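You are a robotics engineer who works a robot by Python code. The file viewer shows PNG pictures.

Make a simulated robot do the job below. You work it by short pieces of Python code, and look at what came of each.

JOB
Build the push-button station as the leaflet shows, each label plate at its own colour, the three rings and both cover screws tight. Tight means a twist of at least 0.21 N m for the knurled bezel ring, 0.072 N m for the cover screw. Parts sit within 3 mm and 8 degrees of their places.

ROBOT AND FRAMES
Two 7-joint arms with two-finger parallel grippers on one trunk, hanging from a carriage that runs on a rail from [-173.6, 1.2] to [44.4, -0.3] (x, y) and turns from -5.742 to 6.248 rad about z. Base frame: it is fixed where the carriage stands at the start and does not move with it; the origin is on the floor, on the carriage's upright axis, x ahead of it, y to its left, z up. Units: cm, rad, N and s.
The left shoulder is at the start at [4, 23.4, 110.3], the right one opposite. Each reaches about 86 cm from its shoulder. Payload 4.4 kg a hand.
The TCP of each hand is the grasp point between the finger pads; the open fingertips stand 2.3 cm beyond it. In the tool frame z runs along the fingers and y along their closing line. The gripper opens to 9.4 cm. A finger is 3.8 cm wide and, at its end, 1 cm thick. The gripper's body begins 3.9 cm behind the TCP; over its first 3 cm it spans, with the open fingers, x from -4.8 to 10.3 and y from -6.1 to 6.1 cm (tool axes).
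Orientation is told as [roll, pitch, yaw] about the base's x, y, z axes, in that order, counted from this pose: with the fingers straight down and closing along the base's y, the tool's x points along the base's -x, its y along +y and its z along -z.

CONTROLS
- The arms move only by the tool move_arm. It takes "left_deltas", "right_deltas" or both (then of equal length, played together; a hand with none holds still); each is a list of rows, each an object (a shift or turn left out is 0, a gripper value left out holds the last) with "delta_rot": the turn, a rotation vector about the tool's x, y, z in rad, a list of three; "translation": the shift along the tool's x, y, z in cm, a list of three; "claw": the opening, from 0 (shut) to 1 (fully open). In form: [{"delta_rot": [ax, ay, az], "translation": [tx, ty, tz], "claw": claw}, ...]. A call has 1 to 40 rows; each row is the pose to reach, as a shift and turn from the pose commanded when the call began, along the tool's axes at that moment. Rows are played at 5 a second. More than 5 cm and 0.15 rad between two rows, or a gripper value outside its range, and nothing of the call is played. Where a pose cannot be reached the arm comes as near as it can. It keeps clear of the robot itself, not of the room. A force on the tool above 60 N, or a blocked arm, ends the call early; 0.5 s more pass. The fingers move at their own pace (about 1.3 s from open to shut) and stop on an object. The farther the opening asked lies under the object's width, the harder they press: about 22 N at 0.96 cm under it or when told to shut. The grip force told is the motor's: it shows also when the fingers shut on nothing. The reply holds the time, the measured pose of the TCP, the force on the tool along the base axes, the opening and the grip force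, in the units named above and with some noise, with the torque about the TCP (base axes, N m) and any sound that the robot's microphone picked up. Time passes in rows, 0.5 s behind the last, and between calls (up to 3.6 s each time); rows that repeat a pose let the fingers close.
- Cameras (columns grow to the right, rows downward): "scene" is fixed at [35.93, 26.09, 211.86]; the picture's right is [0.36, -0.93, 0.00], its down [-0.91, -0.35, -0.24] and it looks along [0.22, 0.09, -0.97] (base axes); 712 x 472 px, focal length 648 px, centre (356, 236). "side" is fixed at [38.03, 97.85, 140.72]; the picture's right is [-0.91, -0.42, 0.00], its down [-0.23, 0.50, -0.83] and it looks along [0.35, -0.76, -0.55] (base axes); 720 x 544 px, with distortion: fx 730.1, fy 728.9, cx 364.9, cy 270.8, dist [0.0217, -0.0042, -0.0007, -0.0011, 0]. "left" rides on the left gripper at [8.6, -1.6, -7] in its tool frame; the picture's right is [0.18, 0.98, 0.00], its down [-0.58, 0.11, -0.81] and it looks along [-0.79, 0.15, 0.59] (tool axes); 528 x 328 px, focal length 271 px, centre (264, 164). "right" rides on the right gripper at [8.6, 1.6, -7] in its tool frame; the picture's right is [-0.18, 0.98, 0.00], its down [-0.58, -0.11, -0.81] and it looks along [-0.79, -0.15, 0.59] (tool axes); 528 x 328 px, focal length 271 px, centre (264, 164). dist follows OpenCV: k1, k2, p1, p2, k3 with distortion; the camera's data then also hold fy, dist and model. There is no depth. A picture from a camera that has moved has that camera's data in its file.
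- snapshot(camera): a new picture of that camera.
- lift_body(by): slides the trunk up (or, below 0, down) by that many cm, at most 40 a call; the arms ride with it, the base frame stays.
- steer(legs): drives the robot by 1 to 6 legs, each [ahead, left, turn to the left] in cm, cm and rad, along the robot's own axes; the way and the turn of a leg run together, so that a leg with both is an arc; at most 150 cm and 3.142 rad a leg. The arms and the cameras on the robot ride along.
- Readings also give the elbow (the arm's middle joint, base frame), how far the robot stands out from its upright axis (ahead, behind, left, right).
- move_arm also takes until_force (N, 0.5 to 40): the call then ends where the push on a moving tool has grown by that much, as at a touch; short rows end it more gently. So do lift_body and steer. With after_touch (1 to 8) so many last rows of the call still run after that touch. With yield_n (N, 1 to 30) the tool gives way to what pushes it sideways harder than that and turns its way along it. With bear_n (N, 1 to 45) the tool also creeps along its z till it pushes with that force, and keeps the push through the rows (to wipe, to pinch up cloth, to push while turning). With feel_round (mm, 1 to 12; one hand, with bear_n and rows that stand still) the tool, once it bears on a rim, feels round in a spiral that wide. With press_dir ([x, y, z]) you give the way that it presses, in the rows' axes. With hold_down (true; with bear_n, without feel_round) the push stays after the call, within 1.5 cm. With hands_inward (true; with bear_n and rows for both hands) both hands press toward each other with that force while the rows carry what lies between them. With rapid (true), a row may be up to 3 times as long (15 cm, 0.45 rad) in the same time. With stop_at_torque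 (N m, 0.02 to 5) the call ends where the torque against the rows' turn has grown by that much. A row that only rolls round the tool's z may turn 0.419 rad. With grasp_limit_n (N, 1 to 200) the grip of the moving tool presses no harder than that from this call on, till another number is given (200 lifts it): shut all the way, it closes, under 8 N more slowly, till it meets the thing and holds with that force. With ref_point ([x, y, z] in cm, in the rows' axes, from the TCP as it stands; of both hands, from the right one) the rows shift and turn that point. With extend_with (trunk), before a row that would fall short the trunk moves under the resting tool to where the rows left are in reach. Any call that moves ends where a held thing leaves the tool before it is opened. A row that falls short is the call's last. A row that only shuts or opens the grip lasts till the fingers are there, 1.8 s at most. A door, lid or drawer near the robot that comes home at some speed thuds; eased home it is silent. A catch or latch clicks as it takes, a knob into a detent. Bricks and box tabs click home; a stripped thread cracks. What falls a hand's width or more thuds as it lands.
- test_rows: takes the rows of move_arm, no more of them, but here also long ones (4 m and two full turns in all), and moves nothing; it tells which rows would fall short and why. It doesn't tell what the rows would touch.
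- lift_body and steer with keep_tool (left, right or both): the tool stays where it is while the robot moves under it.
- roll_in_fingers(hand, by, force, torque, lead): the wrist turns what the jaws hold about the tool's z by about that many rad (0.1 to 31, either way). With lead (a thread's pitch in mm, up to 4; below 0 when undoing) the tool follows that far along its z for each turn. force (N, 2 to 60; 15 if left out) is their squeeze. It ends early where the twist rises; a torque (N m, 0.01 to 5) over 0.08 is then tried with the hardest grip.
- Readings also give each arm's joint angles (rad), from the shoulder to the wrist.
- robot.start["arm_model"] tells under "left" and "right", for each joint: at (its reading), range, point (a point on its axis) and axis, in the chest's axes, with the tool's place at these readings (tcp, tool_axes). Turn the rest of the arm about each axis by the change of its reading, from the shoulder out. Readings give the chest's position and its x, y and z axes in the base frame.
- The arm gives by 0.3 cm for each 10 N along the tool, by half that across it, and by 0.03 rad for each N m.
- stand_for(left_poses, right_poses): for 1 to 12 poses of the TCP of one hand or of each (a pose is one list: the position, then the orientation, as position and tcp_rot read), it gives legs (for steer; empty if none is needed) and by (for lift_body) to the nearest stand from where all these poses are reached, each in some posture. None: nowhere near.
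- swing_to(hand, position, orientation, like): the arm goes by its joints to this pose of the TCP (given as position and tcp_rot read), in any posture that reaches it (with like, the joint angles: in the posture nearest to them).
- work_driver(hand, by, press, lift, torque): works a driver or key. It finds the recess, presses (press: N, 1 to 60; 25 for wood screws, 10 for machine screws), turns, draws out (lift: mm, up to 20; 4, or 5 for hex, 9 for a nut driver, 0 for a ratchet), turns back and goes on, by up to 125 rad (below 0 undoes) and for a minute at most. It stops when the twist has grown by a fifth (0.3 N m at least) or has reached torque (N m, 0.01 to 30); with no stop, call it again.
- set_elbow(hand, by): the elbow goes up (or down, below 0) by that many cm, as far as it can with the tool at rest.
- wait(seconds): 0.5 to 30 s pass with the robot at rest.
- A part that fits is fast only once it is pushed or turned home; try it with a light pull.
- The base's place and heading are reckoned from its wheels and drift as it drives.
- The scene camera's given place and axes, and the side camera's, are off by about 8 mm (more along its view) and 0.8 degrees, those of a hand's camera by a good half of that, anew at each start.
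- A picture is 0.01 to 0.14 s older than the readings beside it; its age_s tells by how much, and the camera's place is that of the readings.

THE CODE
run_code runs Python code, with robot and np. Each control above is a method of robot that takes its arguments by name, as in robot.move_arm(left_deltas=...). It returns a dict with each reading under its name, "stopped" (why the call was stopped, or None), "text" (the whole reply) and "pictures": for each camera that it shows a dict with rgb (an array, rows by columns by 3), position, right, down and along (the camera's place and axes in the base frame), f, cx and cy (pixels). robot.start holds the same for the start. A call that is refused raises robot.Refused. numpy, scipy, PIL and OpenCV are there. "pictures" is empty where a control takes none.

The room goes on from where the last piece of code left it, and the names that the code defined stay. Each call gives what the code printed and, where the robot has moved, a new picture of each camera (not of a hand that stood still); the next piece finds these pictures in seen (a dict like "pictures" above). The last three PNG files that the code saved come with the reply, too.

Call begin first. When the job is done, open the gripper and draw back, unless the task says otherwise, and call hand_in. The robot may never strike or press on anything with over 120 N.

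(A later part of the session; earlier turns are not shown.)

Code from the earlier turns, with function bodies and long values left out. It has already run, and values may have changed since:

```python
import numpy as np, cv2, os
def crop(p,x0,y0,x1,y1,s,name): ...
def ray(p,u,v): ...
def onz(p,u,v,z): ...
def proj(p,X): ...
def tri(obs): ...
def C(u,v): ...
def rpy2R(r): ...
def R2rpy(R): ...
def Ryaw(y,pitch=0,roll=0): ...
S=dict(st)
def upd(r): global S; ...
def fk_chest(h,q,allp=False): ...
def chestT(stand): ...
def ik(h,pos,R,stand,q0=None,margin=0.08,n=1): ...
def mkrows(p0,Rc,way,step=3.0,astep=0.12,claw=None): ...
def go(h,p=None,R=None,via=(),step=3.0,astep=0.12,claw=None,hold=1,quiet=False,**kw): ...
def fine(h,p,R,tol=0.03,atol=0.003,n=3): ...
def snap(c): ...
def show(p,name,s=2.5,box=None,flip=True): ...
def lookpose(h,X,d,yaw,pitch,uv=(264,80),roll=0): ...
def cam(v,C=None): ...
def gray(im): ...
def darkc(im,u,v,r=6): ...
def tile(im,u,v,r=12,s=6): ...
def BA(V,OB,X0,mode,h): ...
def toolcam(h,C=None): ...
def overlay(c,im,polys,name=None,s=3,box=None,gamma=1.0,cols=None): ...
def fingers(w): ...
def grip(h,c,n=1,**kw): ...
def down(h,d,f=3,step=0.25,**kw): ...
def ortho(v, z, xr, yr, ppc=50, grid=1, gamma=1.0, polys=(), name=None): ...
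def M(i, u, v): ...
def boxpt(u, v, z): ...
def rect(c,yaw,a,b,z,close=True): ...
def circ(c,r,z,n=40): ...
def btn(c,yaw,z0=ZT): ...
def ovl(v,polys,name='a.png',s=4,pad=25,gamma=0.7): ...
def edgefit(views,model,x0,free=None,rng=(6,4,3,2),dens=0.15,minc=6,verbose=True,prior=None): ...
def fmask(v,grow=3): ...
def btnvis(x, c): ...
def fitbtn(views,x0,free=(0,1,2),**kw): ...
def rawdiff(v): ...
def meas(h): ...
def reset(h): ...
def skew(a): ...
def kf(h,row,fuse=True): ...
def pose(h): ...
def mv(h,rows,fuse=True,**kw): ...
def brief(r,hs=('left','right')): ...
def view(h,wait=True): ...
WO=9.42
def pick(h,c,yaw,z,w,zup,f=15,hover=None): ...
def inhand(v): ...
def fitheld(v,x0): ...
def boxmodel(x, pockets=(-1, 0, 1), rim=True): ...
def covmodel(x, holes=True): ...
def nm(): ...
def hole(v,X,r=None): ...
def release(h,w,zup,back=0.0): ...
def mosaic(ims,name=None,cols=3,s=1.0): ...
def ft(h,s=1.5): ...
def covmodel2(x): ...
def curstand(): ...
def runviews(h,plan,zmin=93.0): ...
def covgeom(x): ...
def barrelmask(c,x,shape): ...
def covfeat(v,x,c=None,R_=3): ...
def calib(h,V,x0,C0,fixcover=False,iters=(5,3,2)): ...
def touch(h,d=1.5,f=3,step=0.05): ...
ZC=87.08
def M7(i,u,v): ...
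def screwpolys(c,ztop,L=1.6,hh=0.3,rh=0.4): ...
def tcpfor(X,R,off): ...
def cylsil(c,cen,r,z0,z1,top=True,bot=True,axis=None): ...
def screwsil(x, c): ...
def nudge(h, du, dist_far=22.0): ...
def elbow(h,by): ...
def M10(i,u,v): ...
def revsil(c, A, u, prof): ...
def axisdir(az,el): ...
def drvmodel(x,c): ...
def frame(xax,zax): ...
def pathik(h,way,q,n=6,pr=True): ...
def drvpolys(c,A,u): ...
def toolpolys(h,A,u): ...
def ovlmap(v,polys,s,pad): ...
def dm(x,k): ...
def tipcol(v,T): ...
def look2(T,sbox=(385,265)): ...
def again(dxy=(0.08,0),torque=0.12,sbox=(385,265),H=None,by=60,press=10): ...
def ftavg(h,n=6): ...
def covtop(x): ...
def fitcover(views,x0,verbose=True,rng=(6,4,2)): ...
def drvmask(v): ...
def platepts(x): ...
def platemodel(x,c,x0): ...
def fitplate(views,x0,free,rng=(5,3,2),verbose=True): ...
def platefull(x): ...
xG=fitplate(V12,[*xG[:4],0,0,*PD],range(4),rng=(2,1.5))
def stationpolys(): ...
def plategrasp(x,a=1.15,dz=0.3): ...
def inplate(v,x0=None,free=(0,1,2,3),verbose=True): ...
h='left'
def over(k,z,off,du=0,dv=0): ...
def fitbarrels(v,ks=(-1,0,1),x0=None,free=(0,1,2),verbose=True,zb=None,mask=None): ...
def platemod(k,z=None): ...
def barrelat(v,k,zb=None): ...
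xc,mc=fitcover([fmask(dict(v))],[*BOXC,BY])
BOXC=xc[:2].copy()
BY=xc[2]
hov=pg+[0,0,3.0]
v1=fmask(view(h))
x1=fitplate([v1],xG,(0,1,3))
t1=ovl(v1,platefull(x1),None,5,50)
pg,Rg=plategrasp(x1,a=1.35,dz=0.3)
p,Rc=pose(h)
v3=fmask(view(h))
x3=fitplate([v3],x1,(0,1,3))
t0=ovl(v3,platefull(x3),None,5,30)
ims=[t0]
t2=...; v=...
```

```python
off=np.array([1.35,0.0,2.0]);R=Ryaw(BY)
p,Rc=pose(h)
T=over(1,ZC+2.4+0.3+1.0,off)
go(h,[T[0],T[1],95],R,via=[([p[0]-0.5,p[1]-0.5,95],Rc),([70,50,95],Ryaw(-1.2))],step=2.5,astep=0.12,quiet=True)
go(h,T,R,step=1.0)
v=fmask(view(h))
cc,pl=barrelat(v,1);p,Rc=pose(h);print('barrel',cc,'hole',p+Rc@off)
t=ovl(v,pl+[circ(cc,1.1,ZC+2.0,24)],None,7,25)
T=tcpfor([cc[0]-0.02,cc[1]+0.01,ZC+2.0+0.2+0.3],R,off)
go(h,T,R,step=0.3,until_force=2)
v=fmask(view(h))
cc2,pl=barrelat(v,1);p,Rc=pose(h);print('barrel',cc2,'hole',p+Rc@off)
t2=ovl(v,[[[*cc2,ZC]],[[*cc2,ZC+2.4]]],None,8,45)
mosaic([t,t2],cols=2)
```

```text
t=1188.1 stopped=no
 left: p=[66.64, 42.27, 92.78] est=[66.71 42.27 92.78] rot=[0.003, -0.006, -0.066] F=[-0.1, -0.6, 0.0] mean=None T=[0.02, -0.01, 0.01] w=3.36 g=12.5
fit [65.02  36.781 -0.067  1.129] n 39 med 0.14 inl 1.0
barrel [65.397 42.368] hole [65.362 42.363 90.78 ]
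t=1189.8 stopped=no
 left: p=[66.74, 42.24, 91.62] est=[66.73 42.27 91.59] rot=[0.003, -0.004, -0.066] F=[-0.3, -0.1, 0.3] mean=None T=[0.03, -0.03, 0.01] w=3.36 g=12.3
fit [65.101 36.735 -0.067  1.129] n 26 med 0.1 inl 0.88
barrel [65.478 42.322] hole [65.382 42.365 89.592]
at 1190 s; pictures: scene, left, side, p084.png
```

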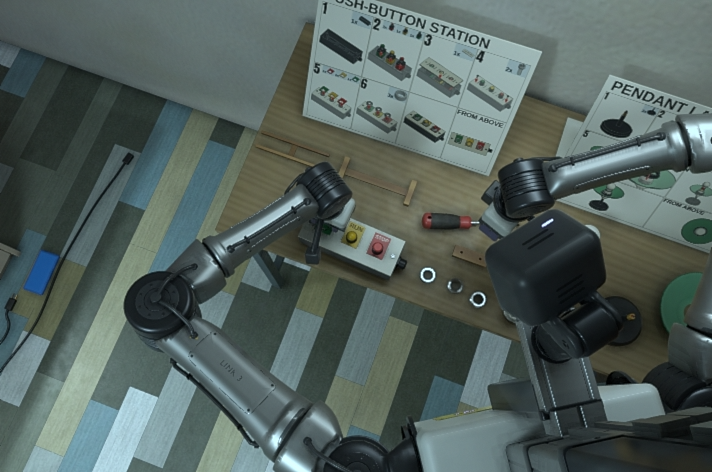

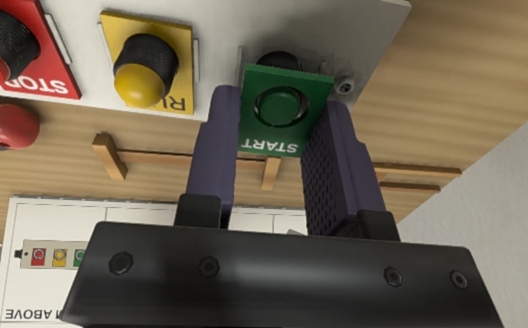

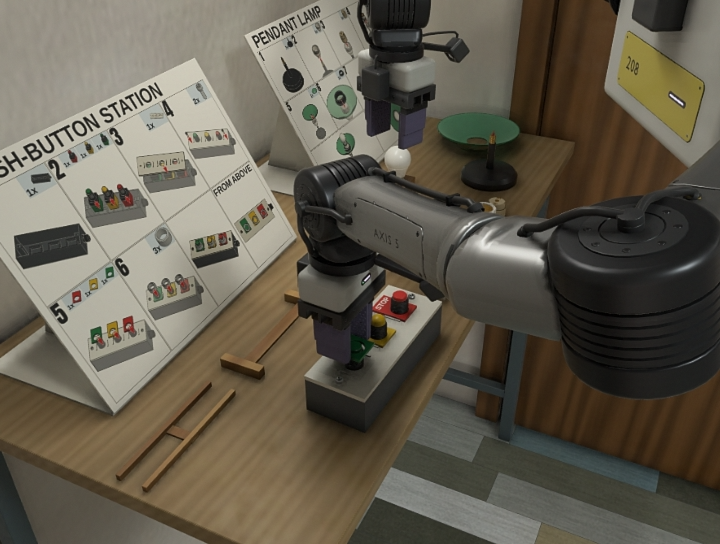

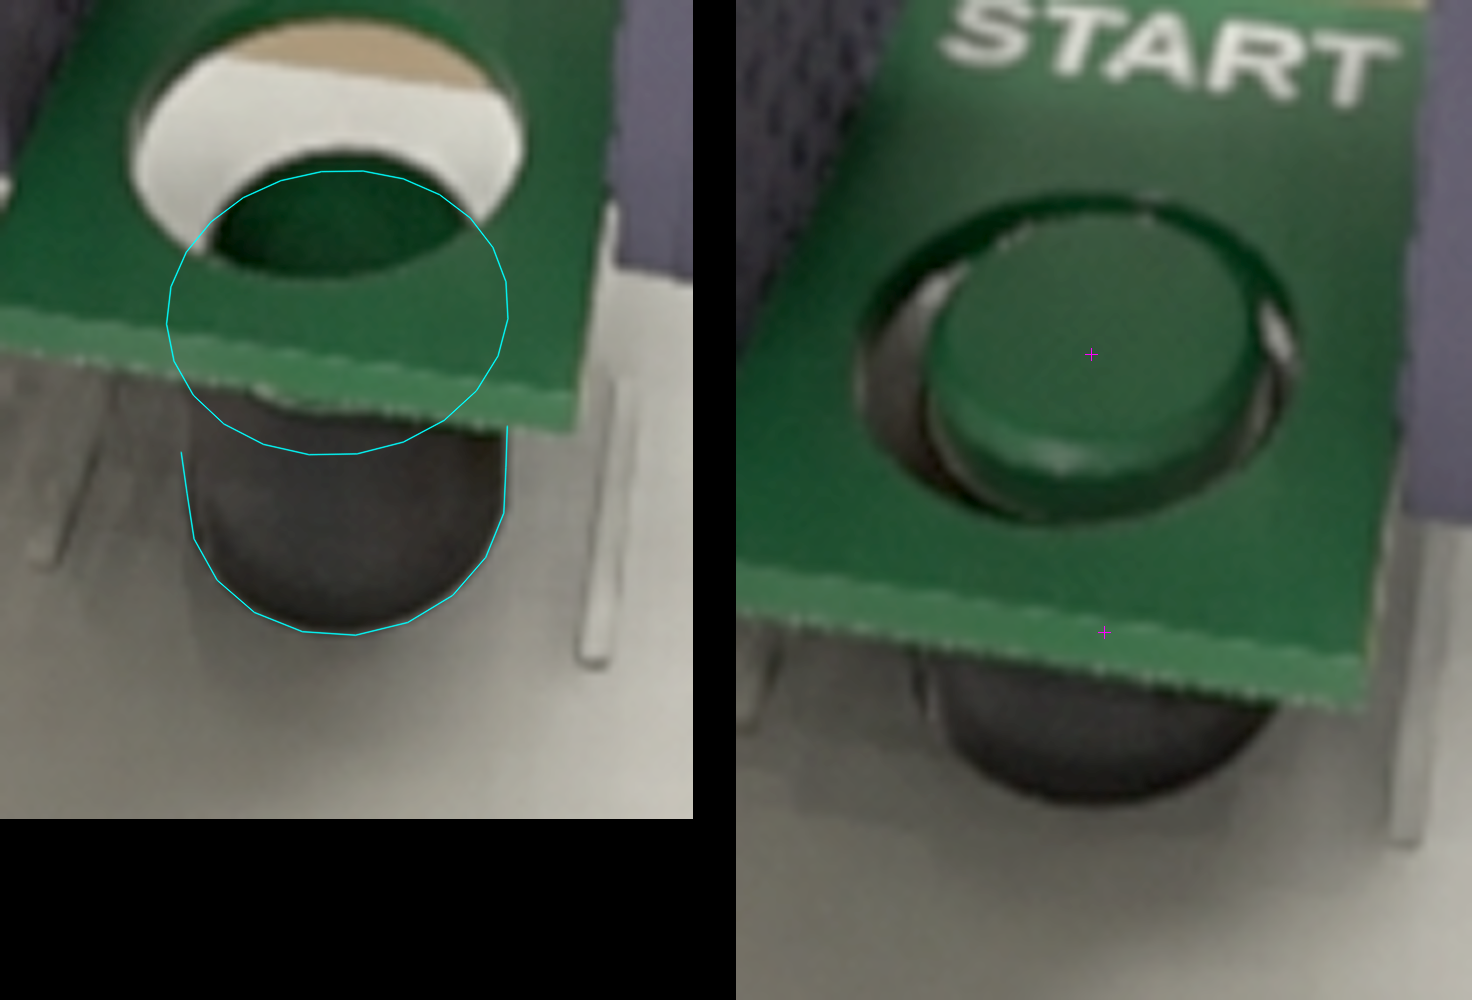

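```python
p,Rc=pose(h)
T=p+[0.08,-0.06,0]
go(h,T,Rc,via=[(T+[0,0,0.8],Rc),(T+[0,0,0.8],Rc)],step=0.3)
v=fmask(view(h))
cc2,pl=barrelat(v,1);p,Rc=pose(h);print('barrel',cc2,'hole',p+Rc@off)
t2=ovl(v,[[[*cc2,ZC]],[[*cc2,ZC+2.4]]],None,8,45)
mosaic([t2],cols=1)
print(S['right_position'] if 'right_position' in S else [k for k in S if 'right' in k], curstand())
```

```text
t=1192.0 stopped=no
 left: p=[66.78, 42.26, 91.49] est=[66.81 42.21 91.59] rot=[-0.001, 0.005, -0.066] F=[0.6, 0.0, 0.6] mean=None T=[0.03, 0.01, -0.01] w=3.36 g=12.5
fit [65.068 36.733 -0.067  1.129] n 27 med 0.11 inl 0.93
barrel [65.445 42.321] hole [65.462 42.305 89.592]
[73.96, 12.03, 102.84] (35.07, -0.21, 0.554, 119.49)
at 1193 s; pictures: scene, side, p085.png
```

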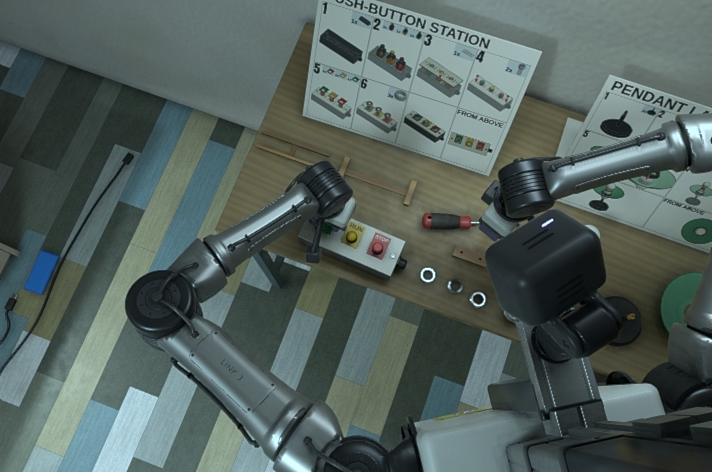

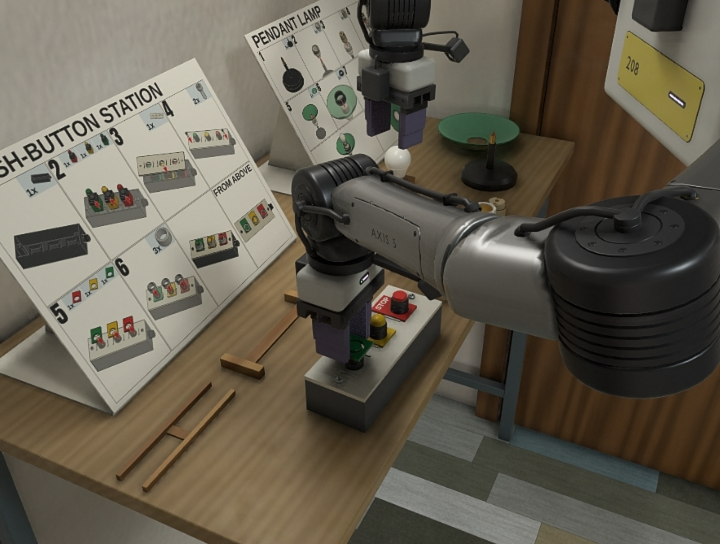

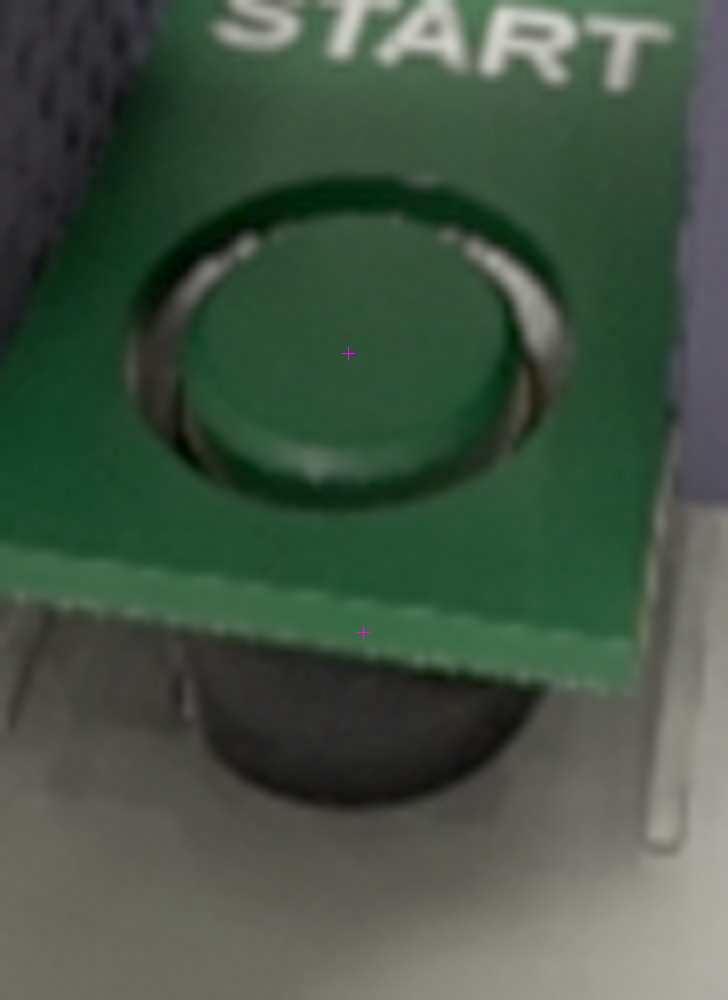

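```python
p,Rc=pose(h)
r=go(h,[p[0],p[1],89.74],Rc,step=0.15,until_force=2.0)
p,Rc=pose(h)
if p[2]<89.95:
    release(h,3.76,93.5)
    go(h,boxpt(0.5,0,98),Ryaw(BY),claw=5.0/WO,step=1.5)
v=fmask(view(h))
xc,mc=fitcover([fmask(dict(v))],[*BOXC,BY]);BOXC=xc[:2].copy();BY=xc[2]
t2=ovl(v,[platefull(platemod(k))[0] for k in(-1,0,1)],None,6,20)
mosaic([t2],cols=1)
```

```text
t=1195.5 stopped=no
 left: p=[66.82, 42.21, 89.76] est=[66.81 42.21 89.74] rot=[-0.001, 0.005, -0.066] F=[-0.5, -0.6, 0.6] mean=None T=[0.01, 0.02, -0.02] w=3.36 g=12.3
t=1196.3 stopped=no
 left: p=[66.82, 42.21, 89.75] est=[66.81 42.21 89.74] rot=[-0.001, 0.005, -0.066] F=[-0.6, 0.3, -0.8] mean=[0.23, 0.36, 0.03] T=[0.02, -0.01, -0.01] w=3.73 g=0.0
t=1198.8 stopped=no
 left: p=[65.54, 36.79, 98.1] est=[65.53 36.76 98.03] rot=[-0.001, 0.003, -0.066] F=[0.8, 0.4, 0.2] mean=None T=[-0.01, 0.01, 0.02] w=4.96 g=0.0
fit [65.091 36.864 -0.071] n 123 med 0.05 inl 1.0
at 1199 s; pictures: scene, left, side, p086.png
```

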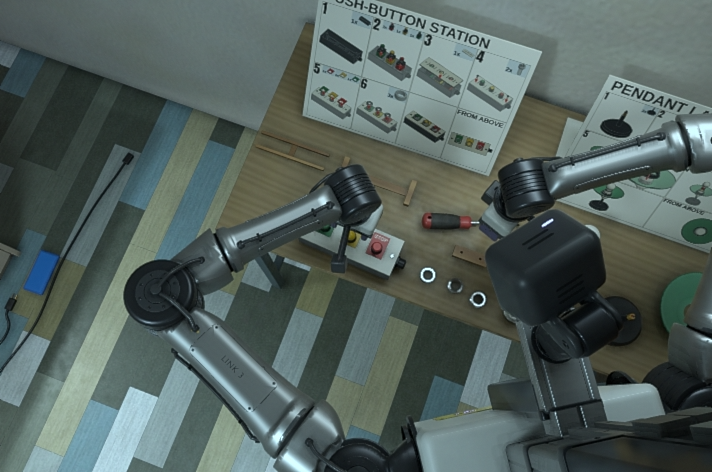

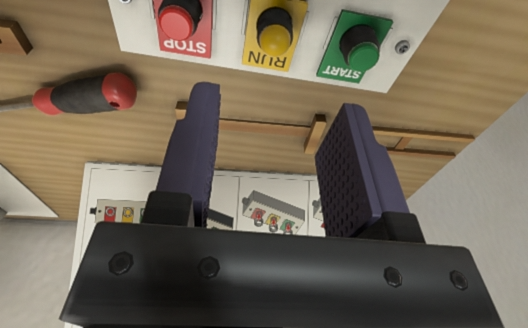

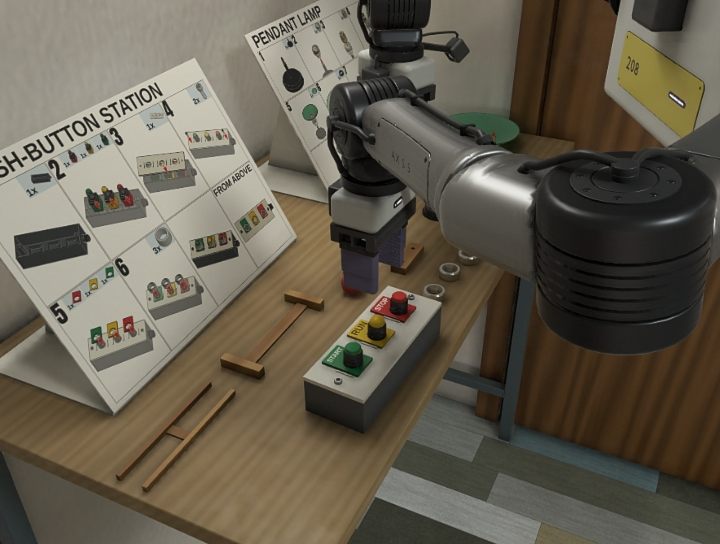

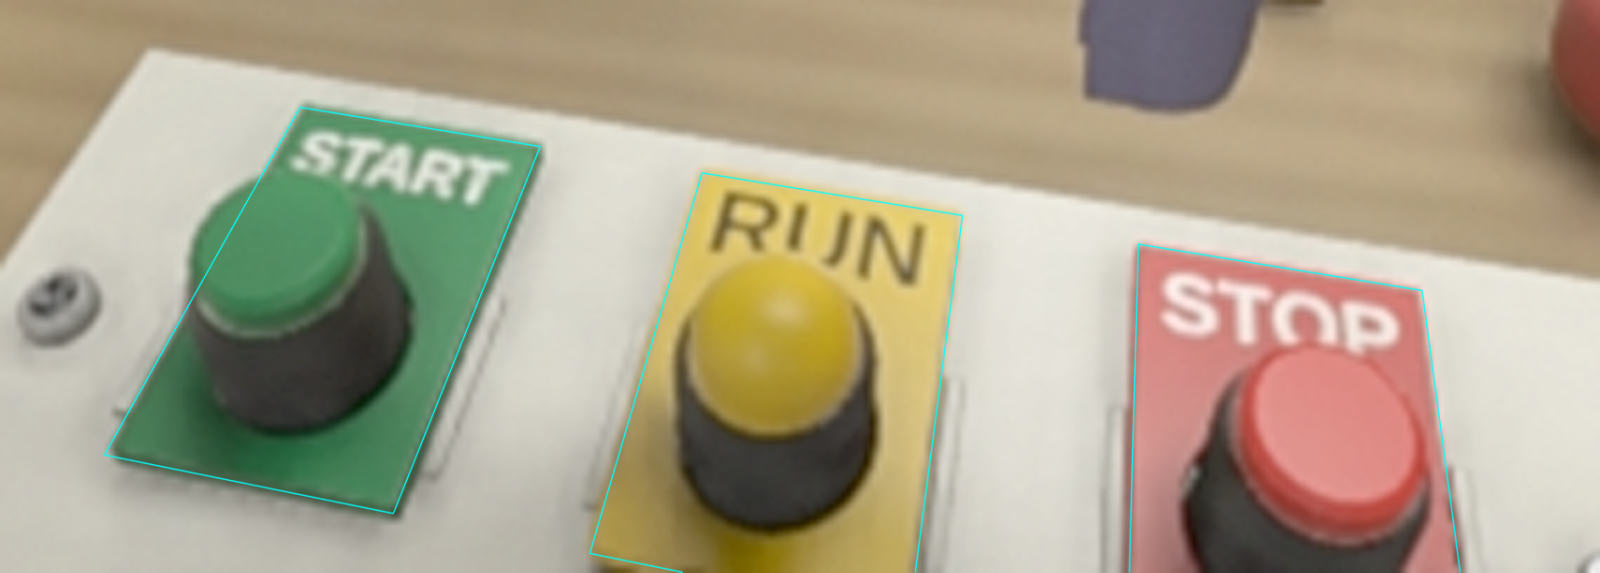

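```python
reset('right');print(pose('right'),S['right_joint angles'],S['right_elbow'] if 'right_elbow' in S else [k for k in S if 'elbow' in k])
for T in ([84,-2,108],[83,-8,108],[80,-40,110]):
    p0,Rc=pose('right')
    print(T,ik('right',np.array(T,float),Rc,curstand(),S['right_joint angles']))
for c in ((64.2,20),(64,14.15),(63,9)):
    for y in(0,0.6):
        print(c,y,ik('left',np.array([*c,84.5]),Ryaw(y),curstand(),S['left_joint angles']))
print([j['range'] for j in robot.start['arm_model']['left']['joints']] if 'joints' in robot.start['arm_model']['left'] else robot.start['arm_model']['left'])
```

```text
(array([ 73.96,  12.03, 102.84]), array([[-0.36 , -0.933,  0.002],
       [-0.933,  0.36 ,  0.006],
       [-0.006,  0.   , -1.   ]])) [1.965, 0.531, -2.032, 2.189, 1.712, -1.175, 0.901] [86.61, -15.74, 131.21]
[84, -2, 108] (np.float64(1.7328861606080947e-05), array([ 2.117,  1.042, -2.075,  2.216,  1.77 , -1.391,  0.44 ]))
[83, -8, 108] (np.float64(2.2417857182666348e-05), array([ 2.142,  1.246, -2.06 ,  2.32 ,  1.736, -1.49 ,  0.375]))
[80, -40, 110] (np.float64(4.9047770110738946e-05), array([ 1.866,  2.154, -1.488,  2.214,  1.644, -1.927, -0.582]))
(64.2, 20) 0 (np.float64(2.0207722357488883e-05), array([ 1.203,  0.369, -1.757,  2.029,  1.119, -1.45 ,  1.167]))
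(64.2, 20) 0.6 (np.float64(3.341676361189234e-05), array([ 1.127,  0.379, -1.674,  2.029,  1.082, -1.522,  1.73 ]))
(64, 14.15) 0 (np.float64(2.3628983384235064e-05), array([ 1.174,  0.228, -1.762,  2.012,  1.1  , -1.496,  1.285]))
(64, 14.15) 0.6 (np.float64(3.6367511389617324e-05), array([ 1.091,  0.241, -1.679,  2.012,  1.055, -1.577,  1.841]))
(63, 9) 0 (np.float64(2.6854701245976553e-05), array([ 1.14 ,  0.107, -1.772,  1.999,  1.08 , -1.538,  1.39 ]))
(63, 9) 0.6 (np.float64(5.38801847845089e-05), array([ 1.05 ,  0.122, -1.69 ,  1.999,  1.026, -1.628,  1.939]))
{'at': [-0.24644, 1.92073, 0.4311, 2.1478, 1.94499, -1.52245, 0.68696], 'range': [[-1.15192, 2.96706], [-0.40143, 2.56563], [-2.56563, 2.56563], [0.03491, 2.51327], [-2.86234, 2.86234], [-2.00713, 2.00713], [-3.00197, 3.00197]], 'point': [[4.0, 16.14, 0.0], [4.0, 23.43, 0.0], [4.94, 33.99, 3.74], [10.19, 58.17, 12.95], [20.12, 53.8, 13.59], [37.23, 39.8, 12.53], [37.24, 39.8, 7.03]], 'axis': [[0.0, -1.0, 0.0], [0.9698, 0.0, -0.2439], [-0.0836, -0.9394, -0.3325], [0.1971, 0.3115, -0.9296], [-0.7731, 0.6325, 0.048], [-0.6332, -0.774, -0.0003], [-0.0005, 0.0, 1.0]], 'slides': [False, False, False, False, False, False, False], 'tcp': [37.24, 39.8, -3.67], 'tool_axes': [[-1.0, -0.0013, -0.0005], [-0.0013, 1.0, 0.0], [0.0005, 0.0, -1.0]]}
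at 1199 s; pictures: none, as the robot has not moved
```

```python
p0,Rc=pose('right')
go('right',[83,-7,109],Rc,via=[([76,9,108],Rc)],step=2.5)
print(S['right_joint angles'],S['right_elbow'])
h='left'
go(h,[65,24,97],Ryaw(0),claw=6.0/WO,quiet=True)
VR=runviews(h,[([64.2,20,83],17,0.0,0.0,(275,60)),([64,14.15,83],16.5,0.0,0.0,(275,60)),([63.5,12,83],18,-0.7,0.0,(275,55))],zmin=90.5)
ims=[]
for v in VR:
    print(v['tp'])
    ims.append(ovl(v,[circ(c,1.5,83.3,24) for c in((64.2,20.0),(64.0,14.15),(63.0,9.0))],None,4,15))
mosaic(ims,cols=1)
```

```text
t=1201.8 stopped=no
 right: p=[82.87, -6.94, 109.09] est=[ 82.92  -6.97 109.06] rot=[0.0, -0.006, 1.203] F=[0.8, 1.0, 0.2] mean=None T=[0.02, 0.01, 0.04] w=5.0 g=0.1
[2.175, 1.201, -2.072, 2.309, 1.772, -1.48, 0.396] [80.69, -39.23, 127.44]
too low [64.104 14.013 90.365]
[64.037 19.812 90.816]
[62.99  12.054 91.786]
at 1210 s; pictures: scene, right, left, side, p087.png
```

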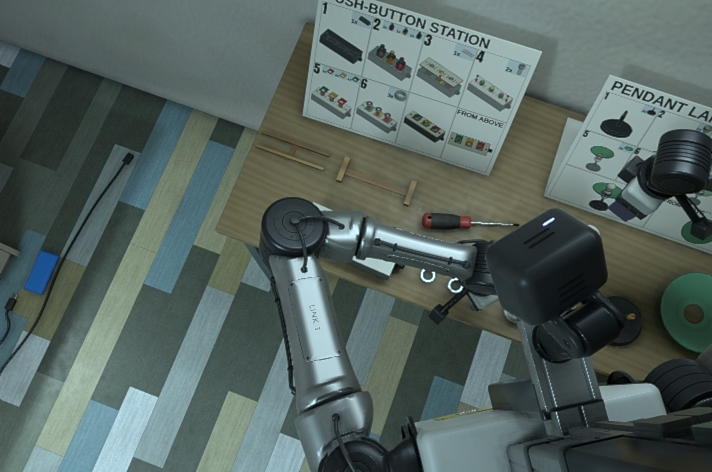

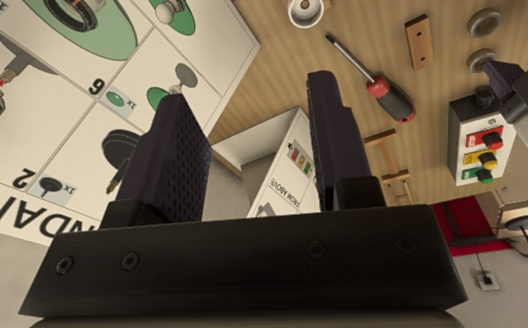

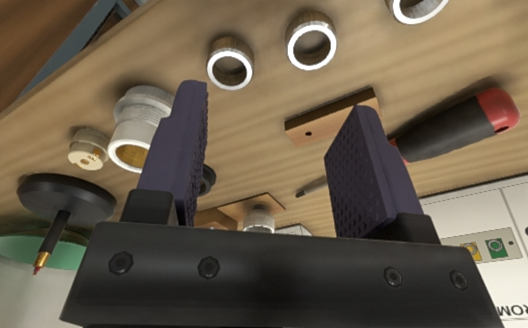

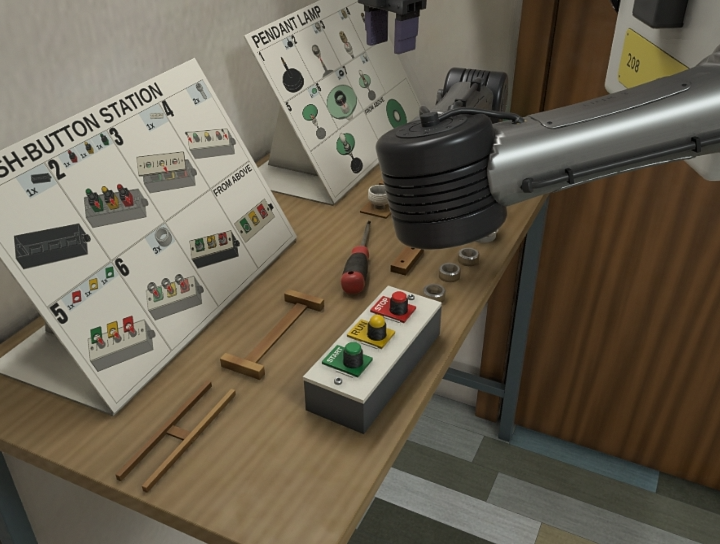

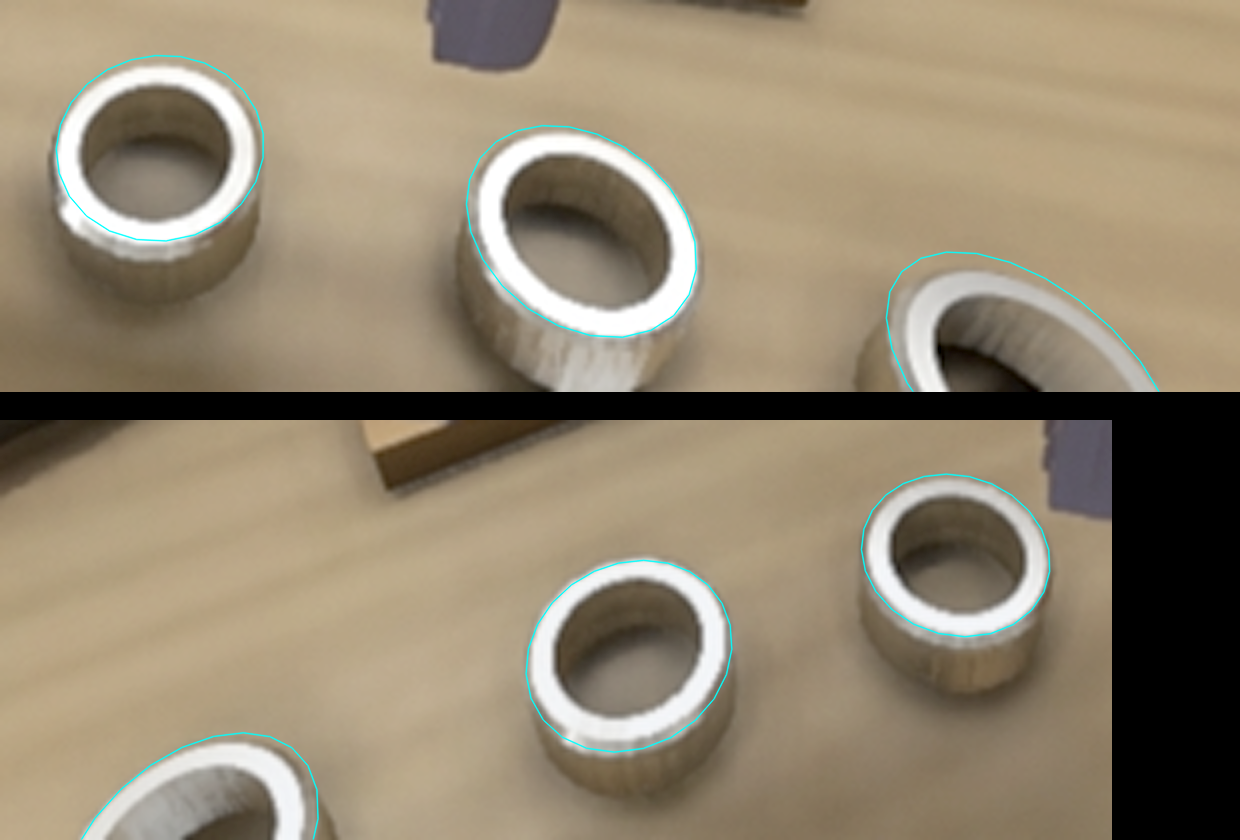

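```python
def fitring(views,x0,free=(0,1,2,3),verbose=True):
    def model(x,k): return [circ(x[:2],x[3],x[2],36)]
    x=edgefit(views,model,np.array(x0,float),free=list(free),rng=(4,2.5,2),dens=0.1,minc=25,verbose=verbose);return x
RG=[fitring(VR,[*c,83.3,1.08]) for c in((64.1,20.05),(63.95,14.1),(62.95,8.95))]
ims=[]
for v in VR:
    c=cam(v)
    for x in RG[:2] if v is VR[0] else RG[1:]:
        ims.append(ovl(v,[circ(x[:2],x[3],x[2],36)]+cylsil(c,x[:2],1.55,82.0,x[2]-0.15,top=False),None,8,12))
mosaic(ims,cols=2)
```

```text
fit [63.915 19.996 83.538  1.091] n 48 med 0.06 inl 0.88
fit [63.713 14.177 83.717  1.077] n 76 med 0.28 inl 0.62
fit [62.688  9.213 83.764  1.06 ] n 58 med 0.22 inl 0.79
at 1210 s; pictures: p088.png
```

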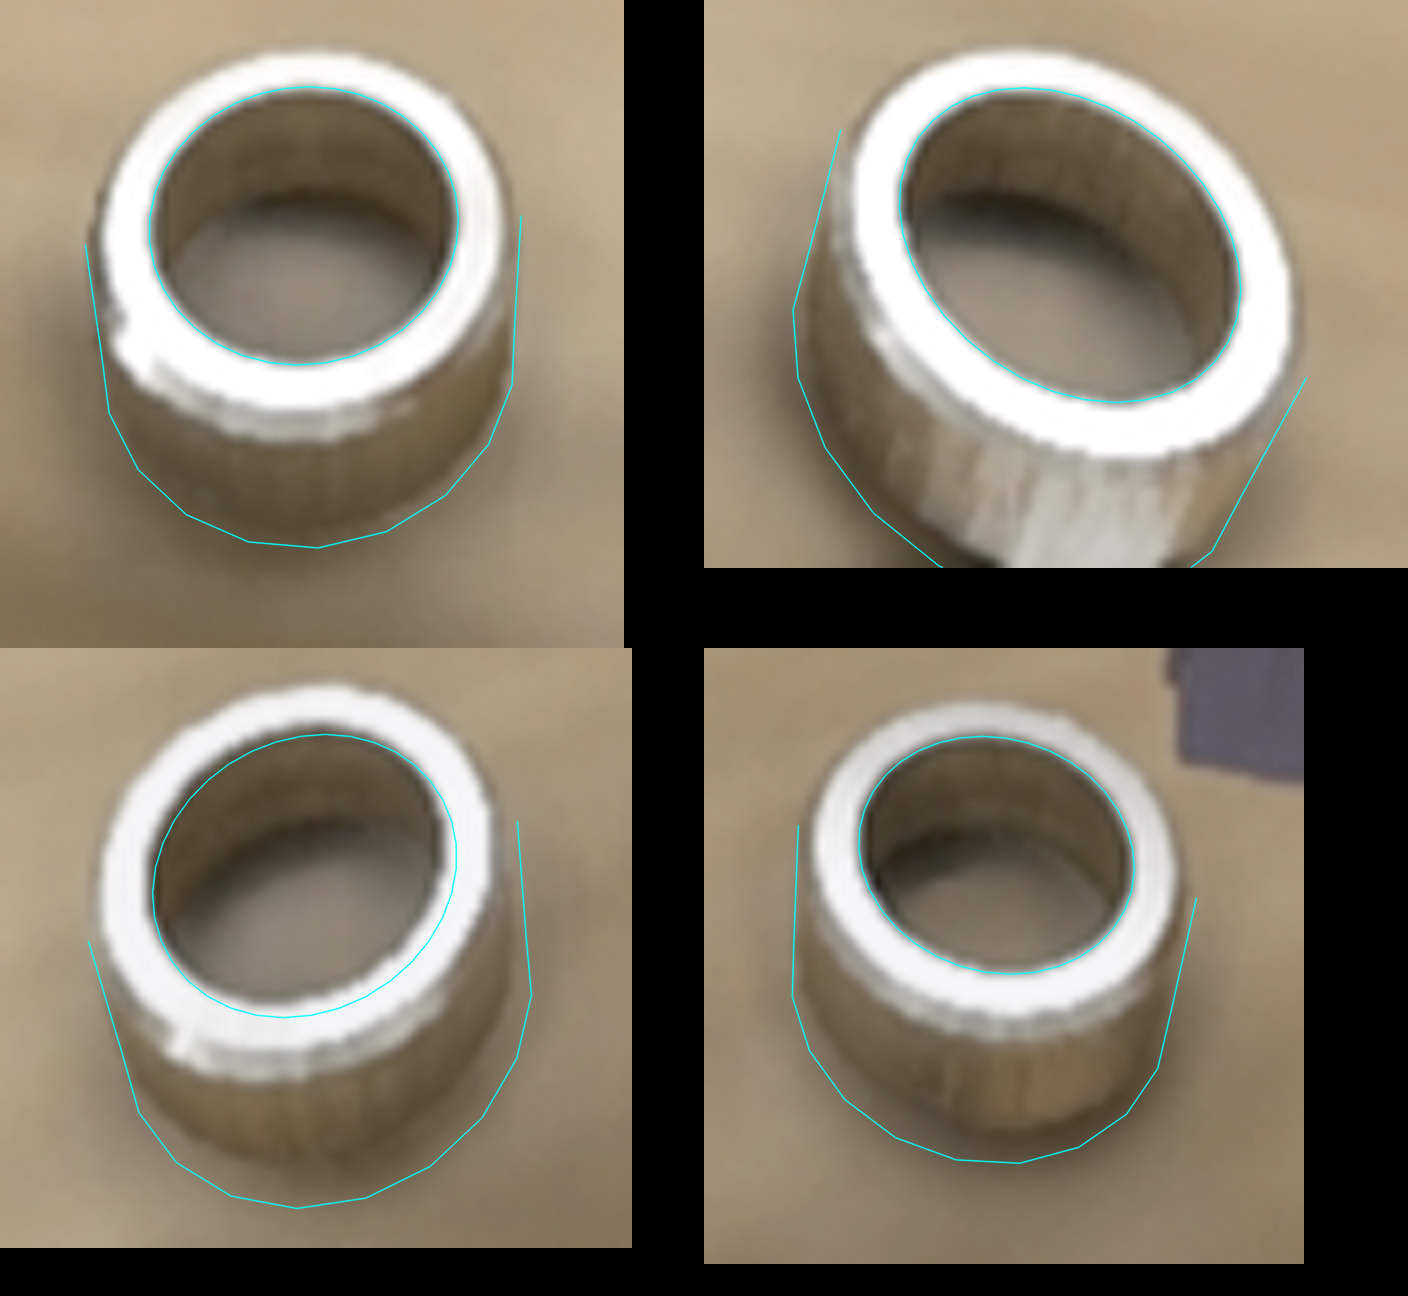

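```python
ZR=83.52
RG=[fitring([VR[0]],[63.92,20.0,ZR,1.09],free=(0,1,3)),fitring(VR,[63.85,14.1,ZR,1.09],free=(0,1,3)),fitring([VR[1]],[62.85,9.05,ZR,1.09],free=(0,1,3))]
def ringhover(i,yaw=0.0,z=86.6,w=4.2):
    c=RG[i][:2];R=Ryaw(yaw);p,Rc=pose(h)
    go(h,[*c,z],R,via=[([p[0],p[1],max(p[2],93)],Rc),([*c,93],R)],step=2.5,claw=w/WO,quiet=True)
    v=fmask(view(h));x=fitring([v],RG[i],free=(0,1,3));p,Rc=pose(h)
    print('ring in tool',Rc.T@(x[:3]-p))
    return v,x
v,x=ringhover(0)
mosaic([ovl(v,[circ(x[:2],x[3],x[2],36)]+cylsil(cam(v),x[:2],1.55,82.0,x[2]-0.15,top=False),None,6,40)],cols=1)
```

```text
fit [63.925 19.998 83.52   1.092] n 39 med 0.05 inl 1.0
fit [63.834 14.127 83.52   1.093] n 75 med 0.25 inl 0.63
fit [62.834  9.096 83.52   1.089] n 39 med 0.05 inl 1.0
fit [64.01  20.016 83.52   1.101] n 39 med 0.04 inl 1.0
ring in tool [-0.074  0.013  3.08 ]
at 1213 s; pictures: scene, left, side, p089.png
```

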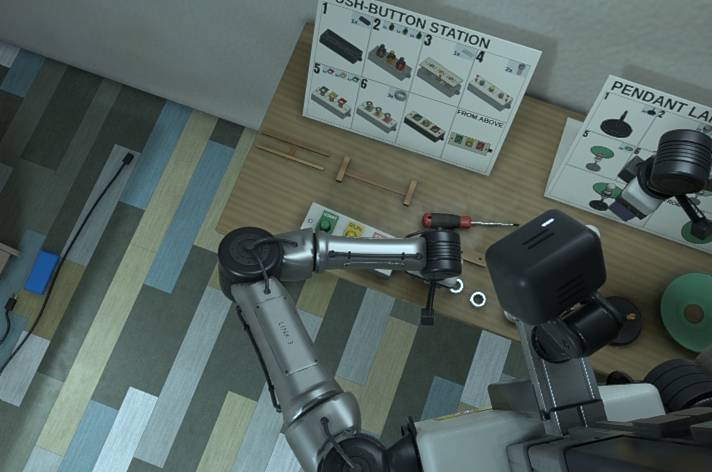

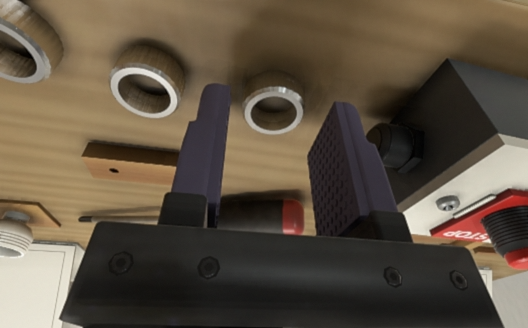

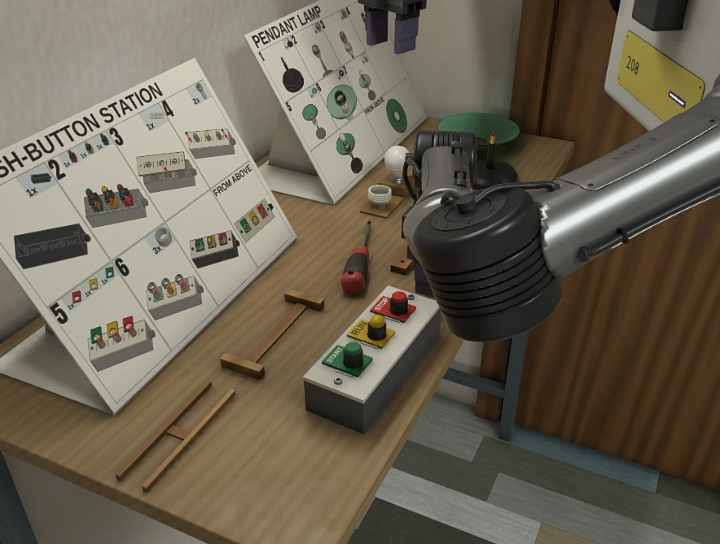

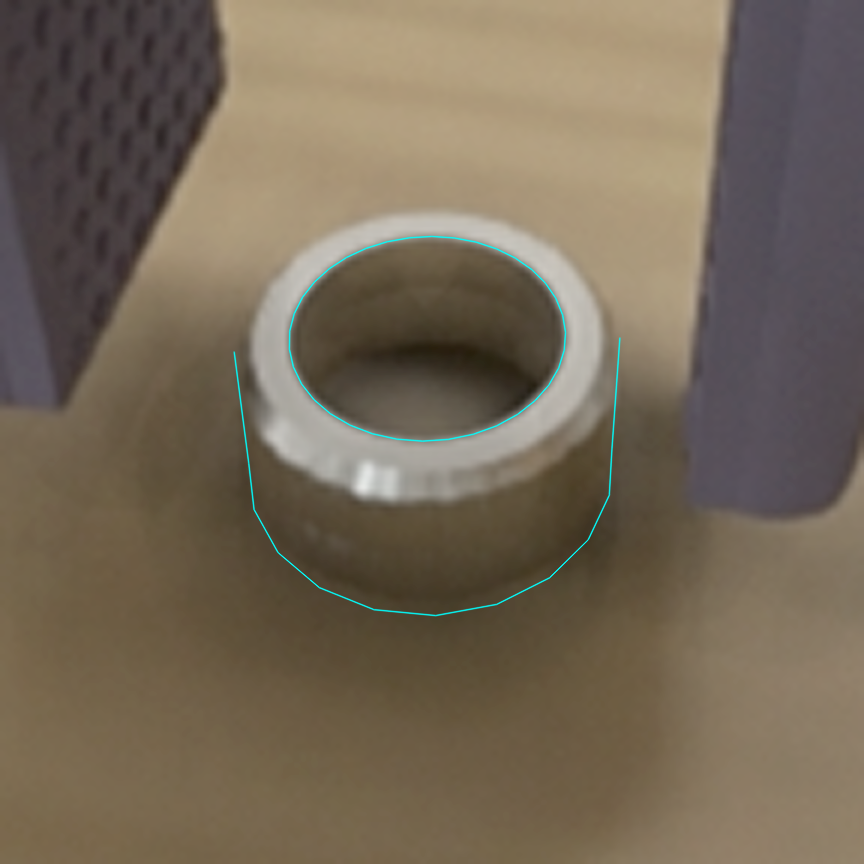

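```python
p,Rc=pose(h)
vs=[]
go(h,p+[0,0,0.8],Rc,quiet=True);vs.append(fmask(view(h)))
for y in(0.9,-0.9):
    go(h,p+[0,0,0.8],Ryaw(y),quiet=True,astep=0.15);vs.append(fmask(view(h)));print(S[h+'_joint angles'],pose(h)[0])
xa=fitring(vs,x,free=(0,1,2,3))
for w in vs:
    xx=fitring([w],xa,free=(0,1,3));print(w['tR'].T@(xx[:3]-w['tp']))
go(h,p+[0,0,0.8],Ryaw(0),quiet=True,astep=0.15)
vs.append(fmask(view(h)));w=vs[-1];xx=fitring([w],xa,free=(0,1,3));print(w['tR'].T@(xx[:3]-w['tp']))
```

```text
[1.196, 0.387, -1.676, 2.087, 1.148, -1.532, 2.075] [63.936 20.003 87.399]
[1.405, 0.346, -1.897, 2.087, 1.236, -1.323, 0.361] [63.937 20.004 87.4  ]
fit [64.086 20.055 83.341  1.117] n 112 med 0.46 inl 0.7
fit [64.1   19.992 83.341  1.115] n 39 med 0.04 inl 1.0
[-0.18   0.019  4.045]
fit [64.126 20.095 83.341  1.117] n 39 med 0.05 inl 1.0
[-0.193 -0.092  4.058]
fit [64.06  20.064 83.341  1.115] n 39 med 0.03 inl 1.0
[-0.027  0.134  4.058]
fit [64.102 20.1   83.341  1.115] n 39 med 0.05 inl 1.0
[-0.164  0.098  4.058]
at 1222 s; pictures: scene, left, side
```

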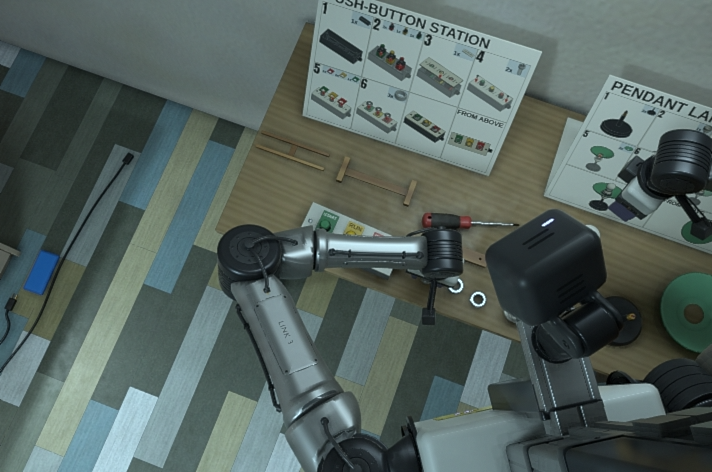

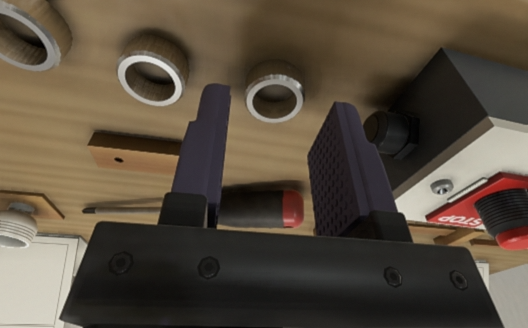

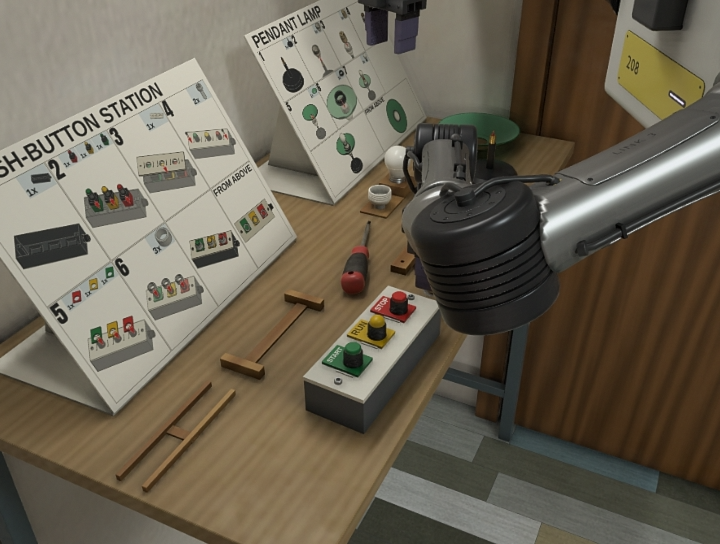

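```python
ZR=83.37
def ringin(v,x0,free=(0,1),verbose=False):
    x=fitring([v],x0,free=free,verbose=verbose);return x,v['tR'].T@(x[:3]-v['tp'])
x,o=ringin(vs[-1],[64.08,20.1,ZR,1.117]);print(x,o)
go(h,[x[0],x[1],84.67],Ryaw(0),step=0.5,until_force=3)
v=fmask(view(h));x,o=ringin(v,x,verbose=True);print(x,o)
x_,o_=ringin(v,x,free=(0,1,2),verbose=True);print(x_,o_)
mosaic([ovl(v,[circ(x[:2],x[3],x[2],36)]+cylsil(cam(v),x[:2],1.5,82.0,x[2]-0.15,top=False),None,6,40)],cols=1)
```

```text
[64.079 20.094 83.37   1.117] [-0.141  0.092  4.03 ]
t=1223.7 stopped=no
 left: p=[64.11, 19.93, 84.74] est=[64.09 20.02 84.7 ] rot=[-0.002, -0.001, 0.001] F=[0.4, 0.7, 0.1] mean=None T=[-0.01, -0.01, 0.01] w=4.12 g=0.1
fit [64.087 20.069 83.37   1.117] n 38 med 0.07 inl 1.0
[64.087 20.069 83.37   1.117] [0.006 0.046 1.33 ]
fit [64.108 20.074 83.35   1.117] n 39 med 0.06 inl 1.0
[64.108 20.074 83.35   1.117] [-0.015  0.051  1.35 ]
at 1224 s; pictures: scene, left, side, p090.png
```

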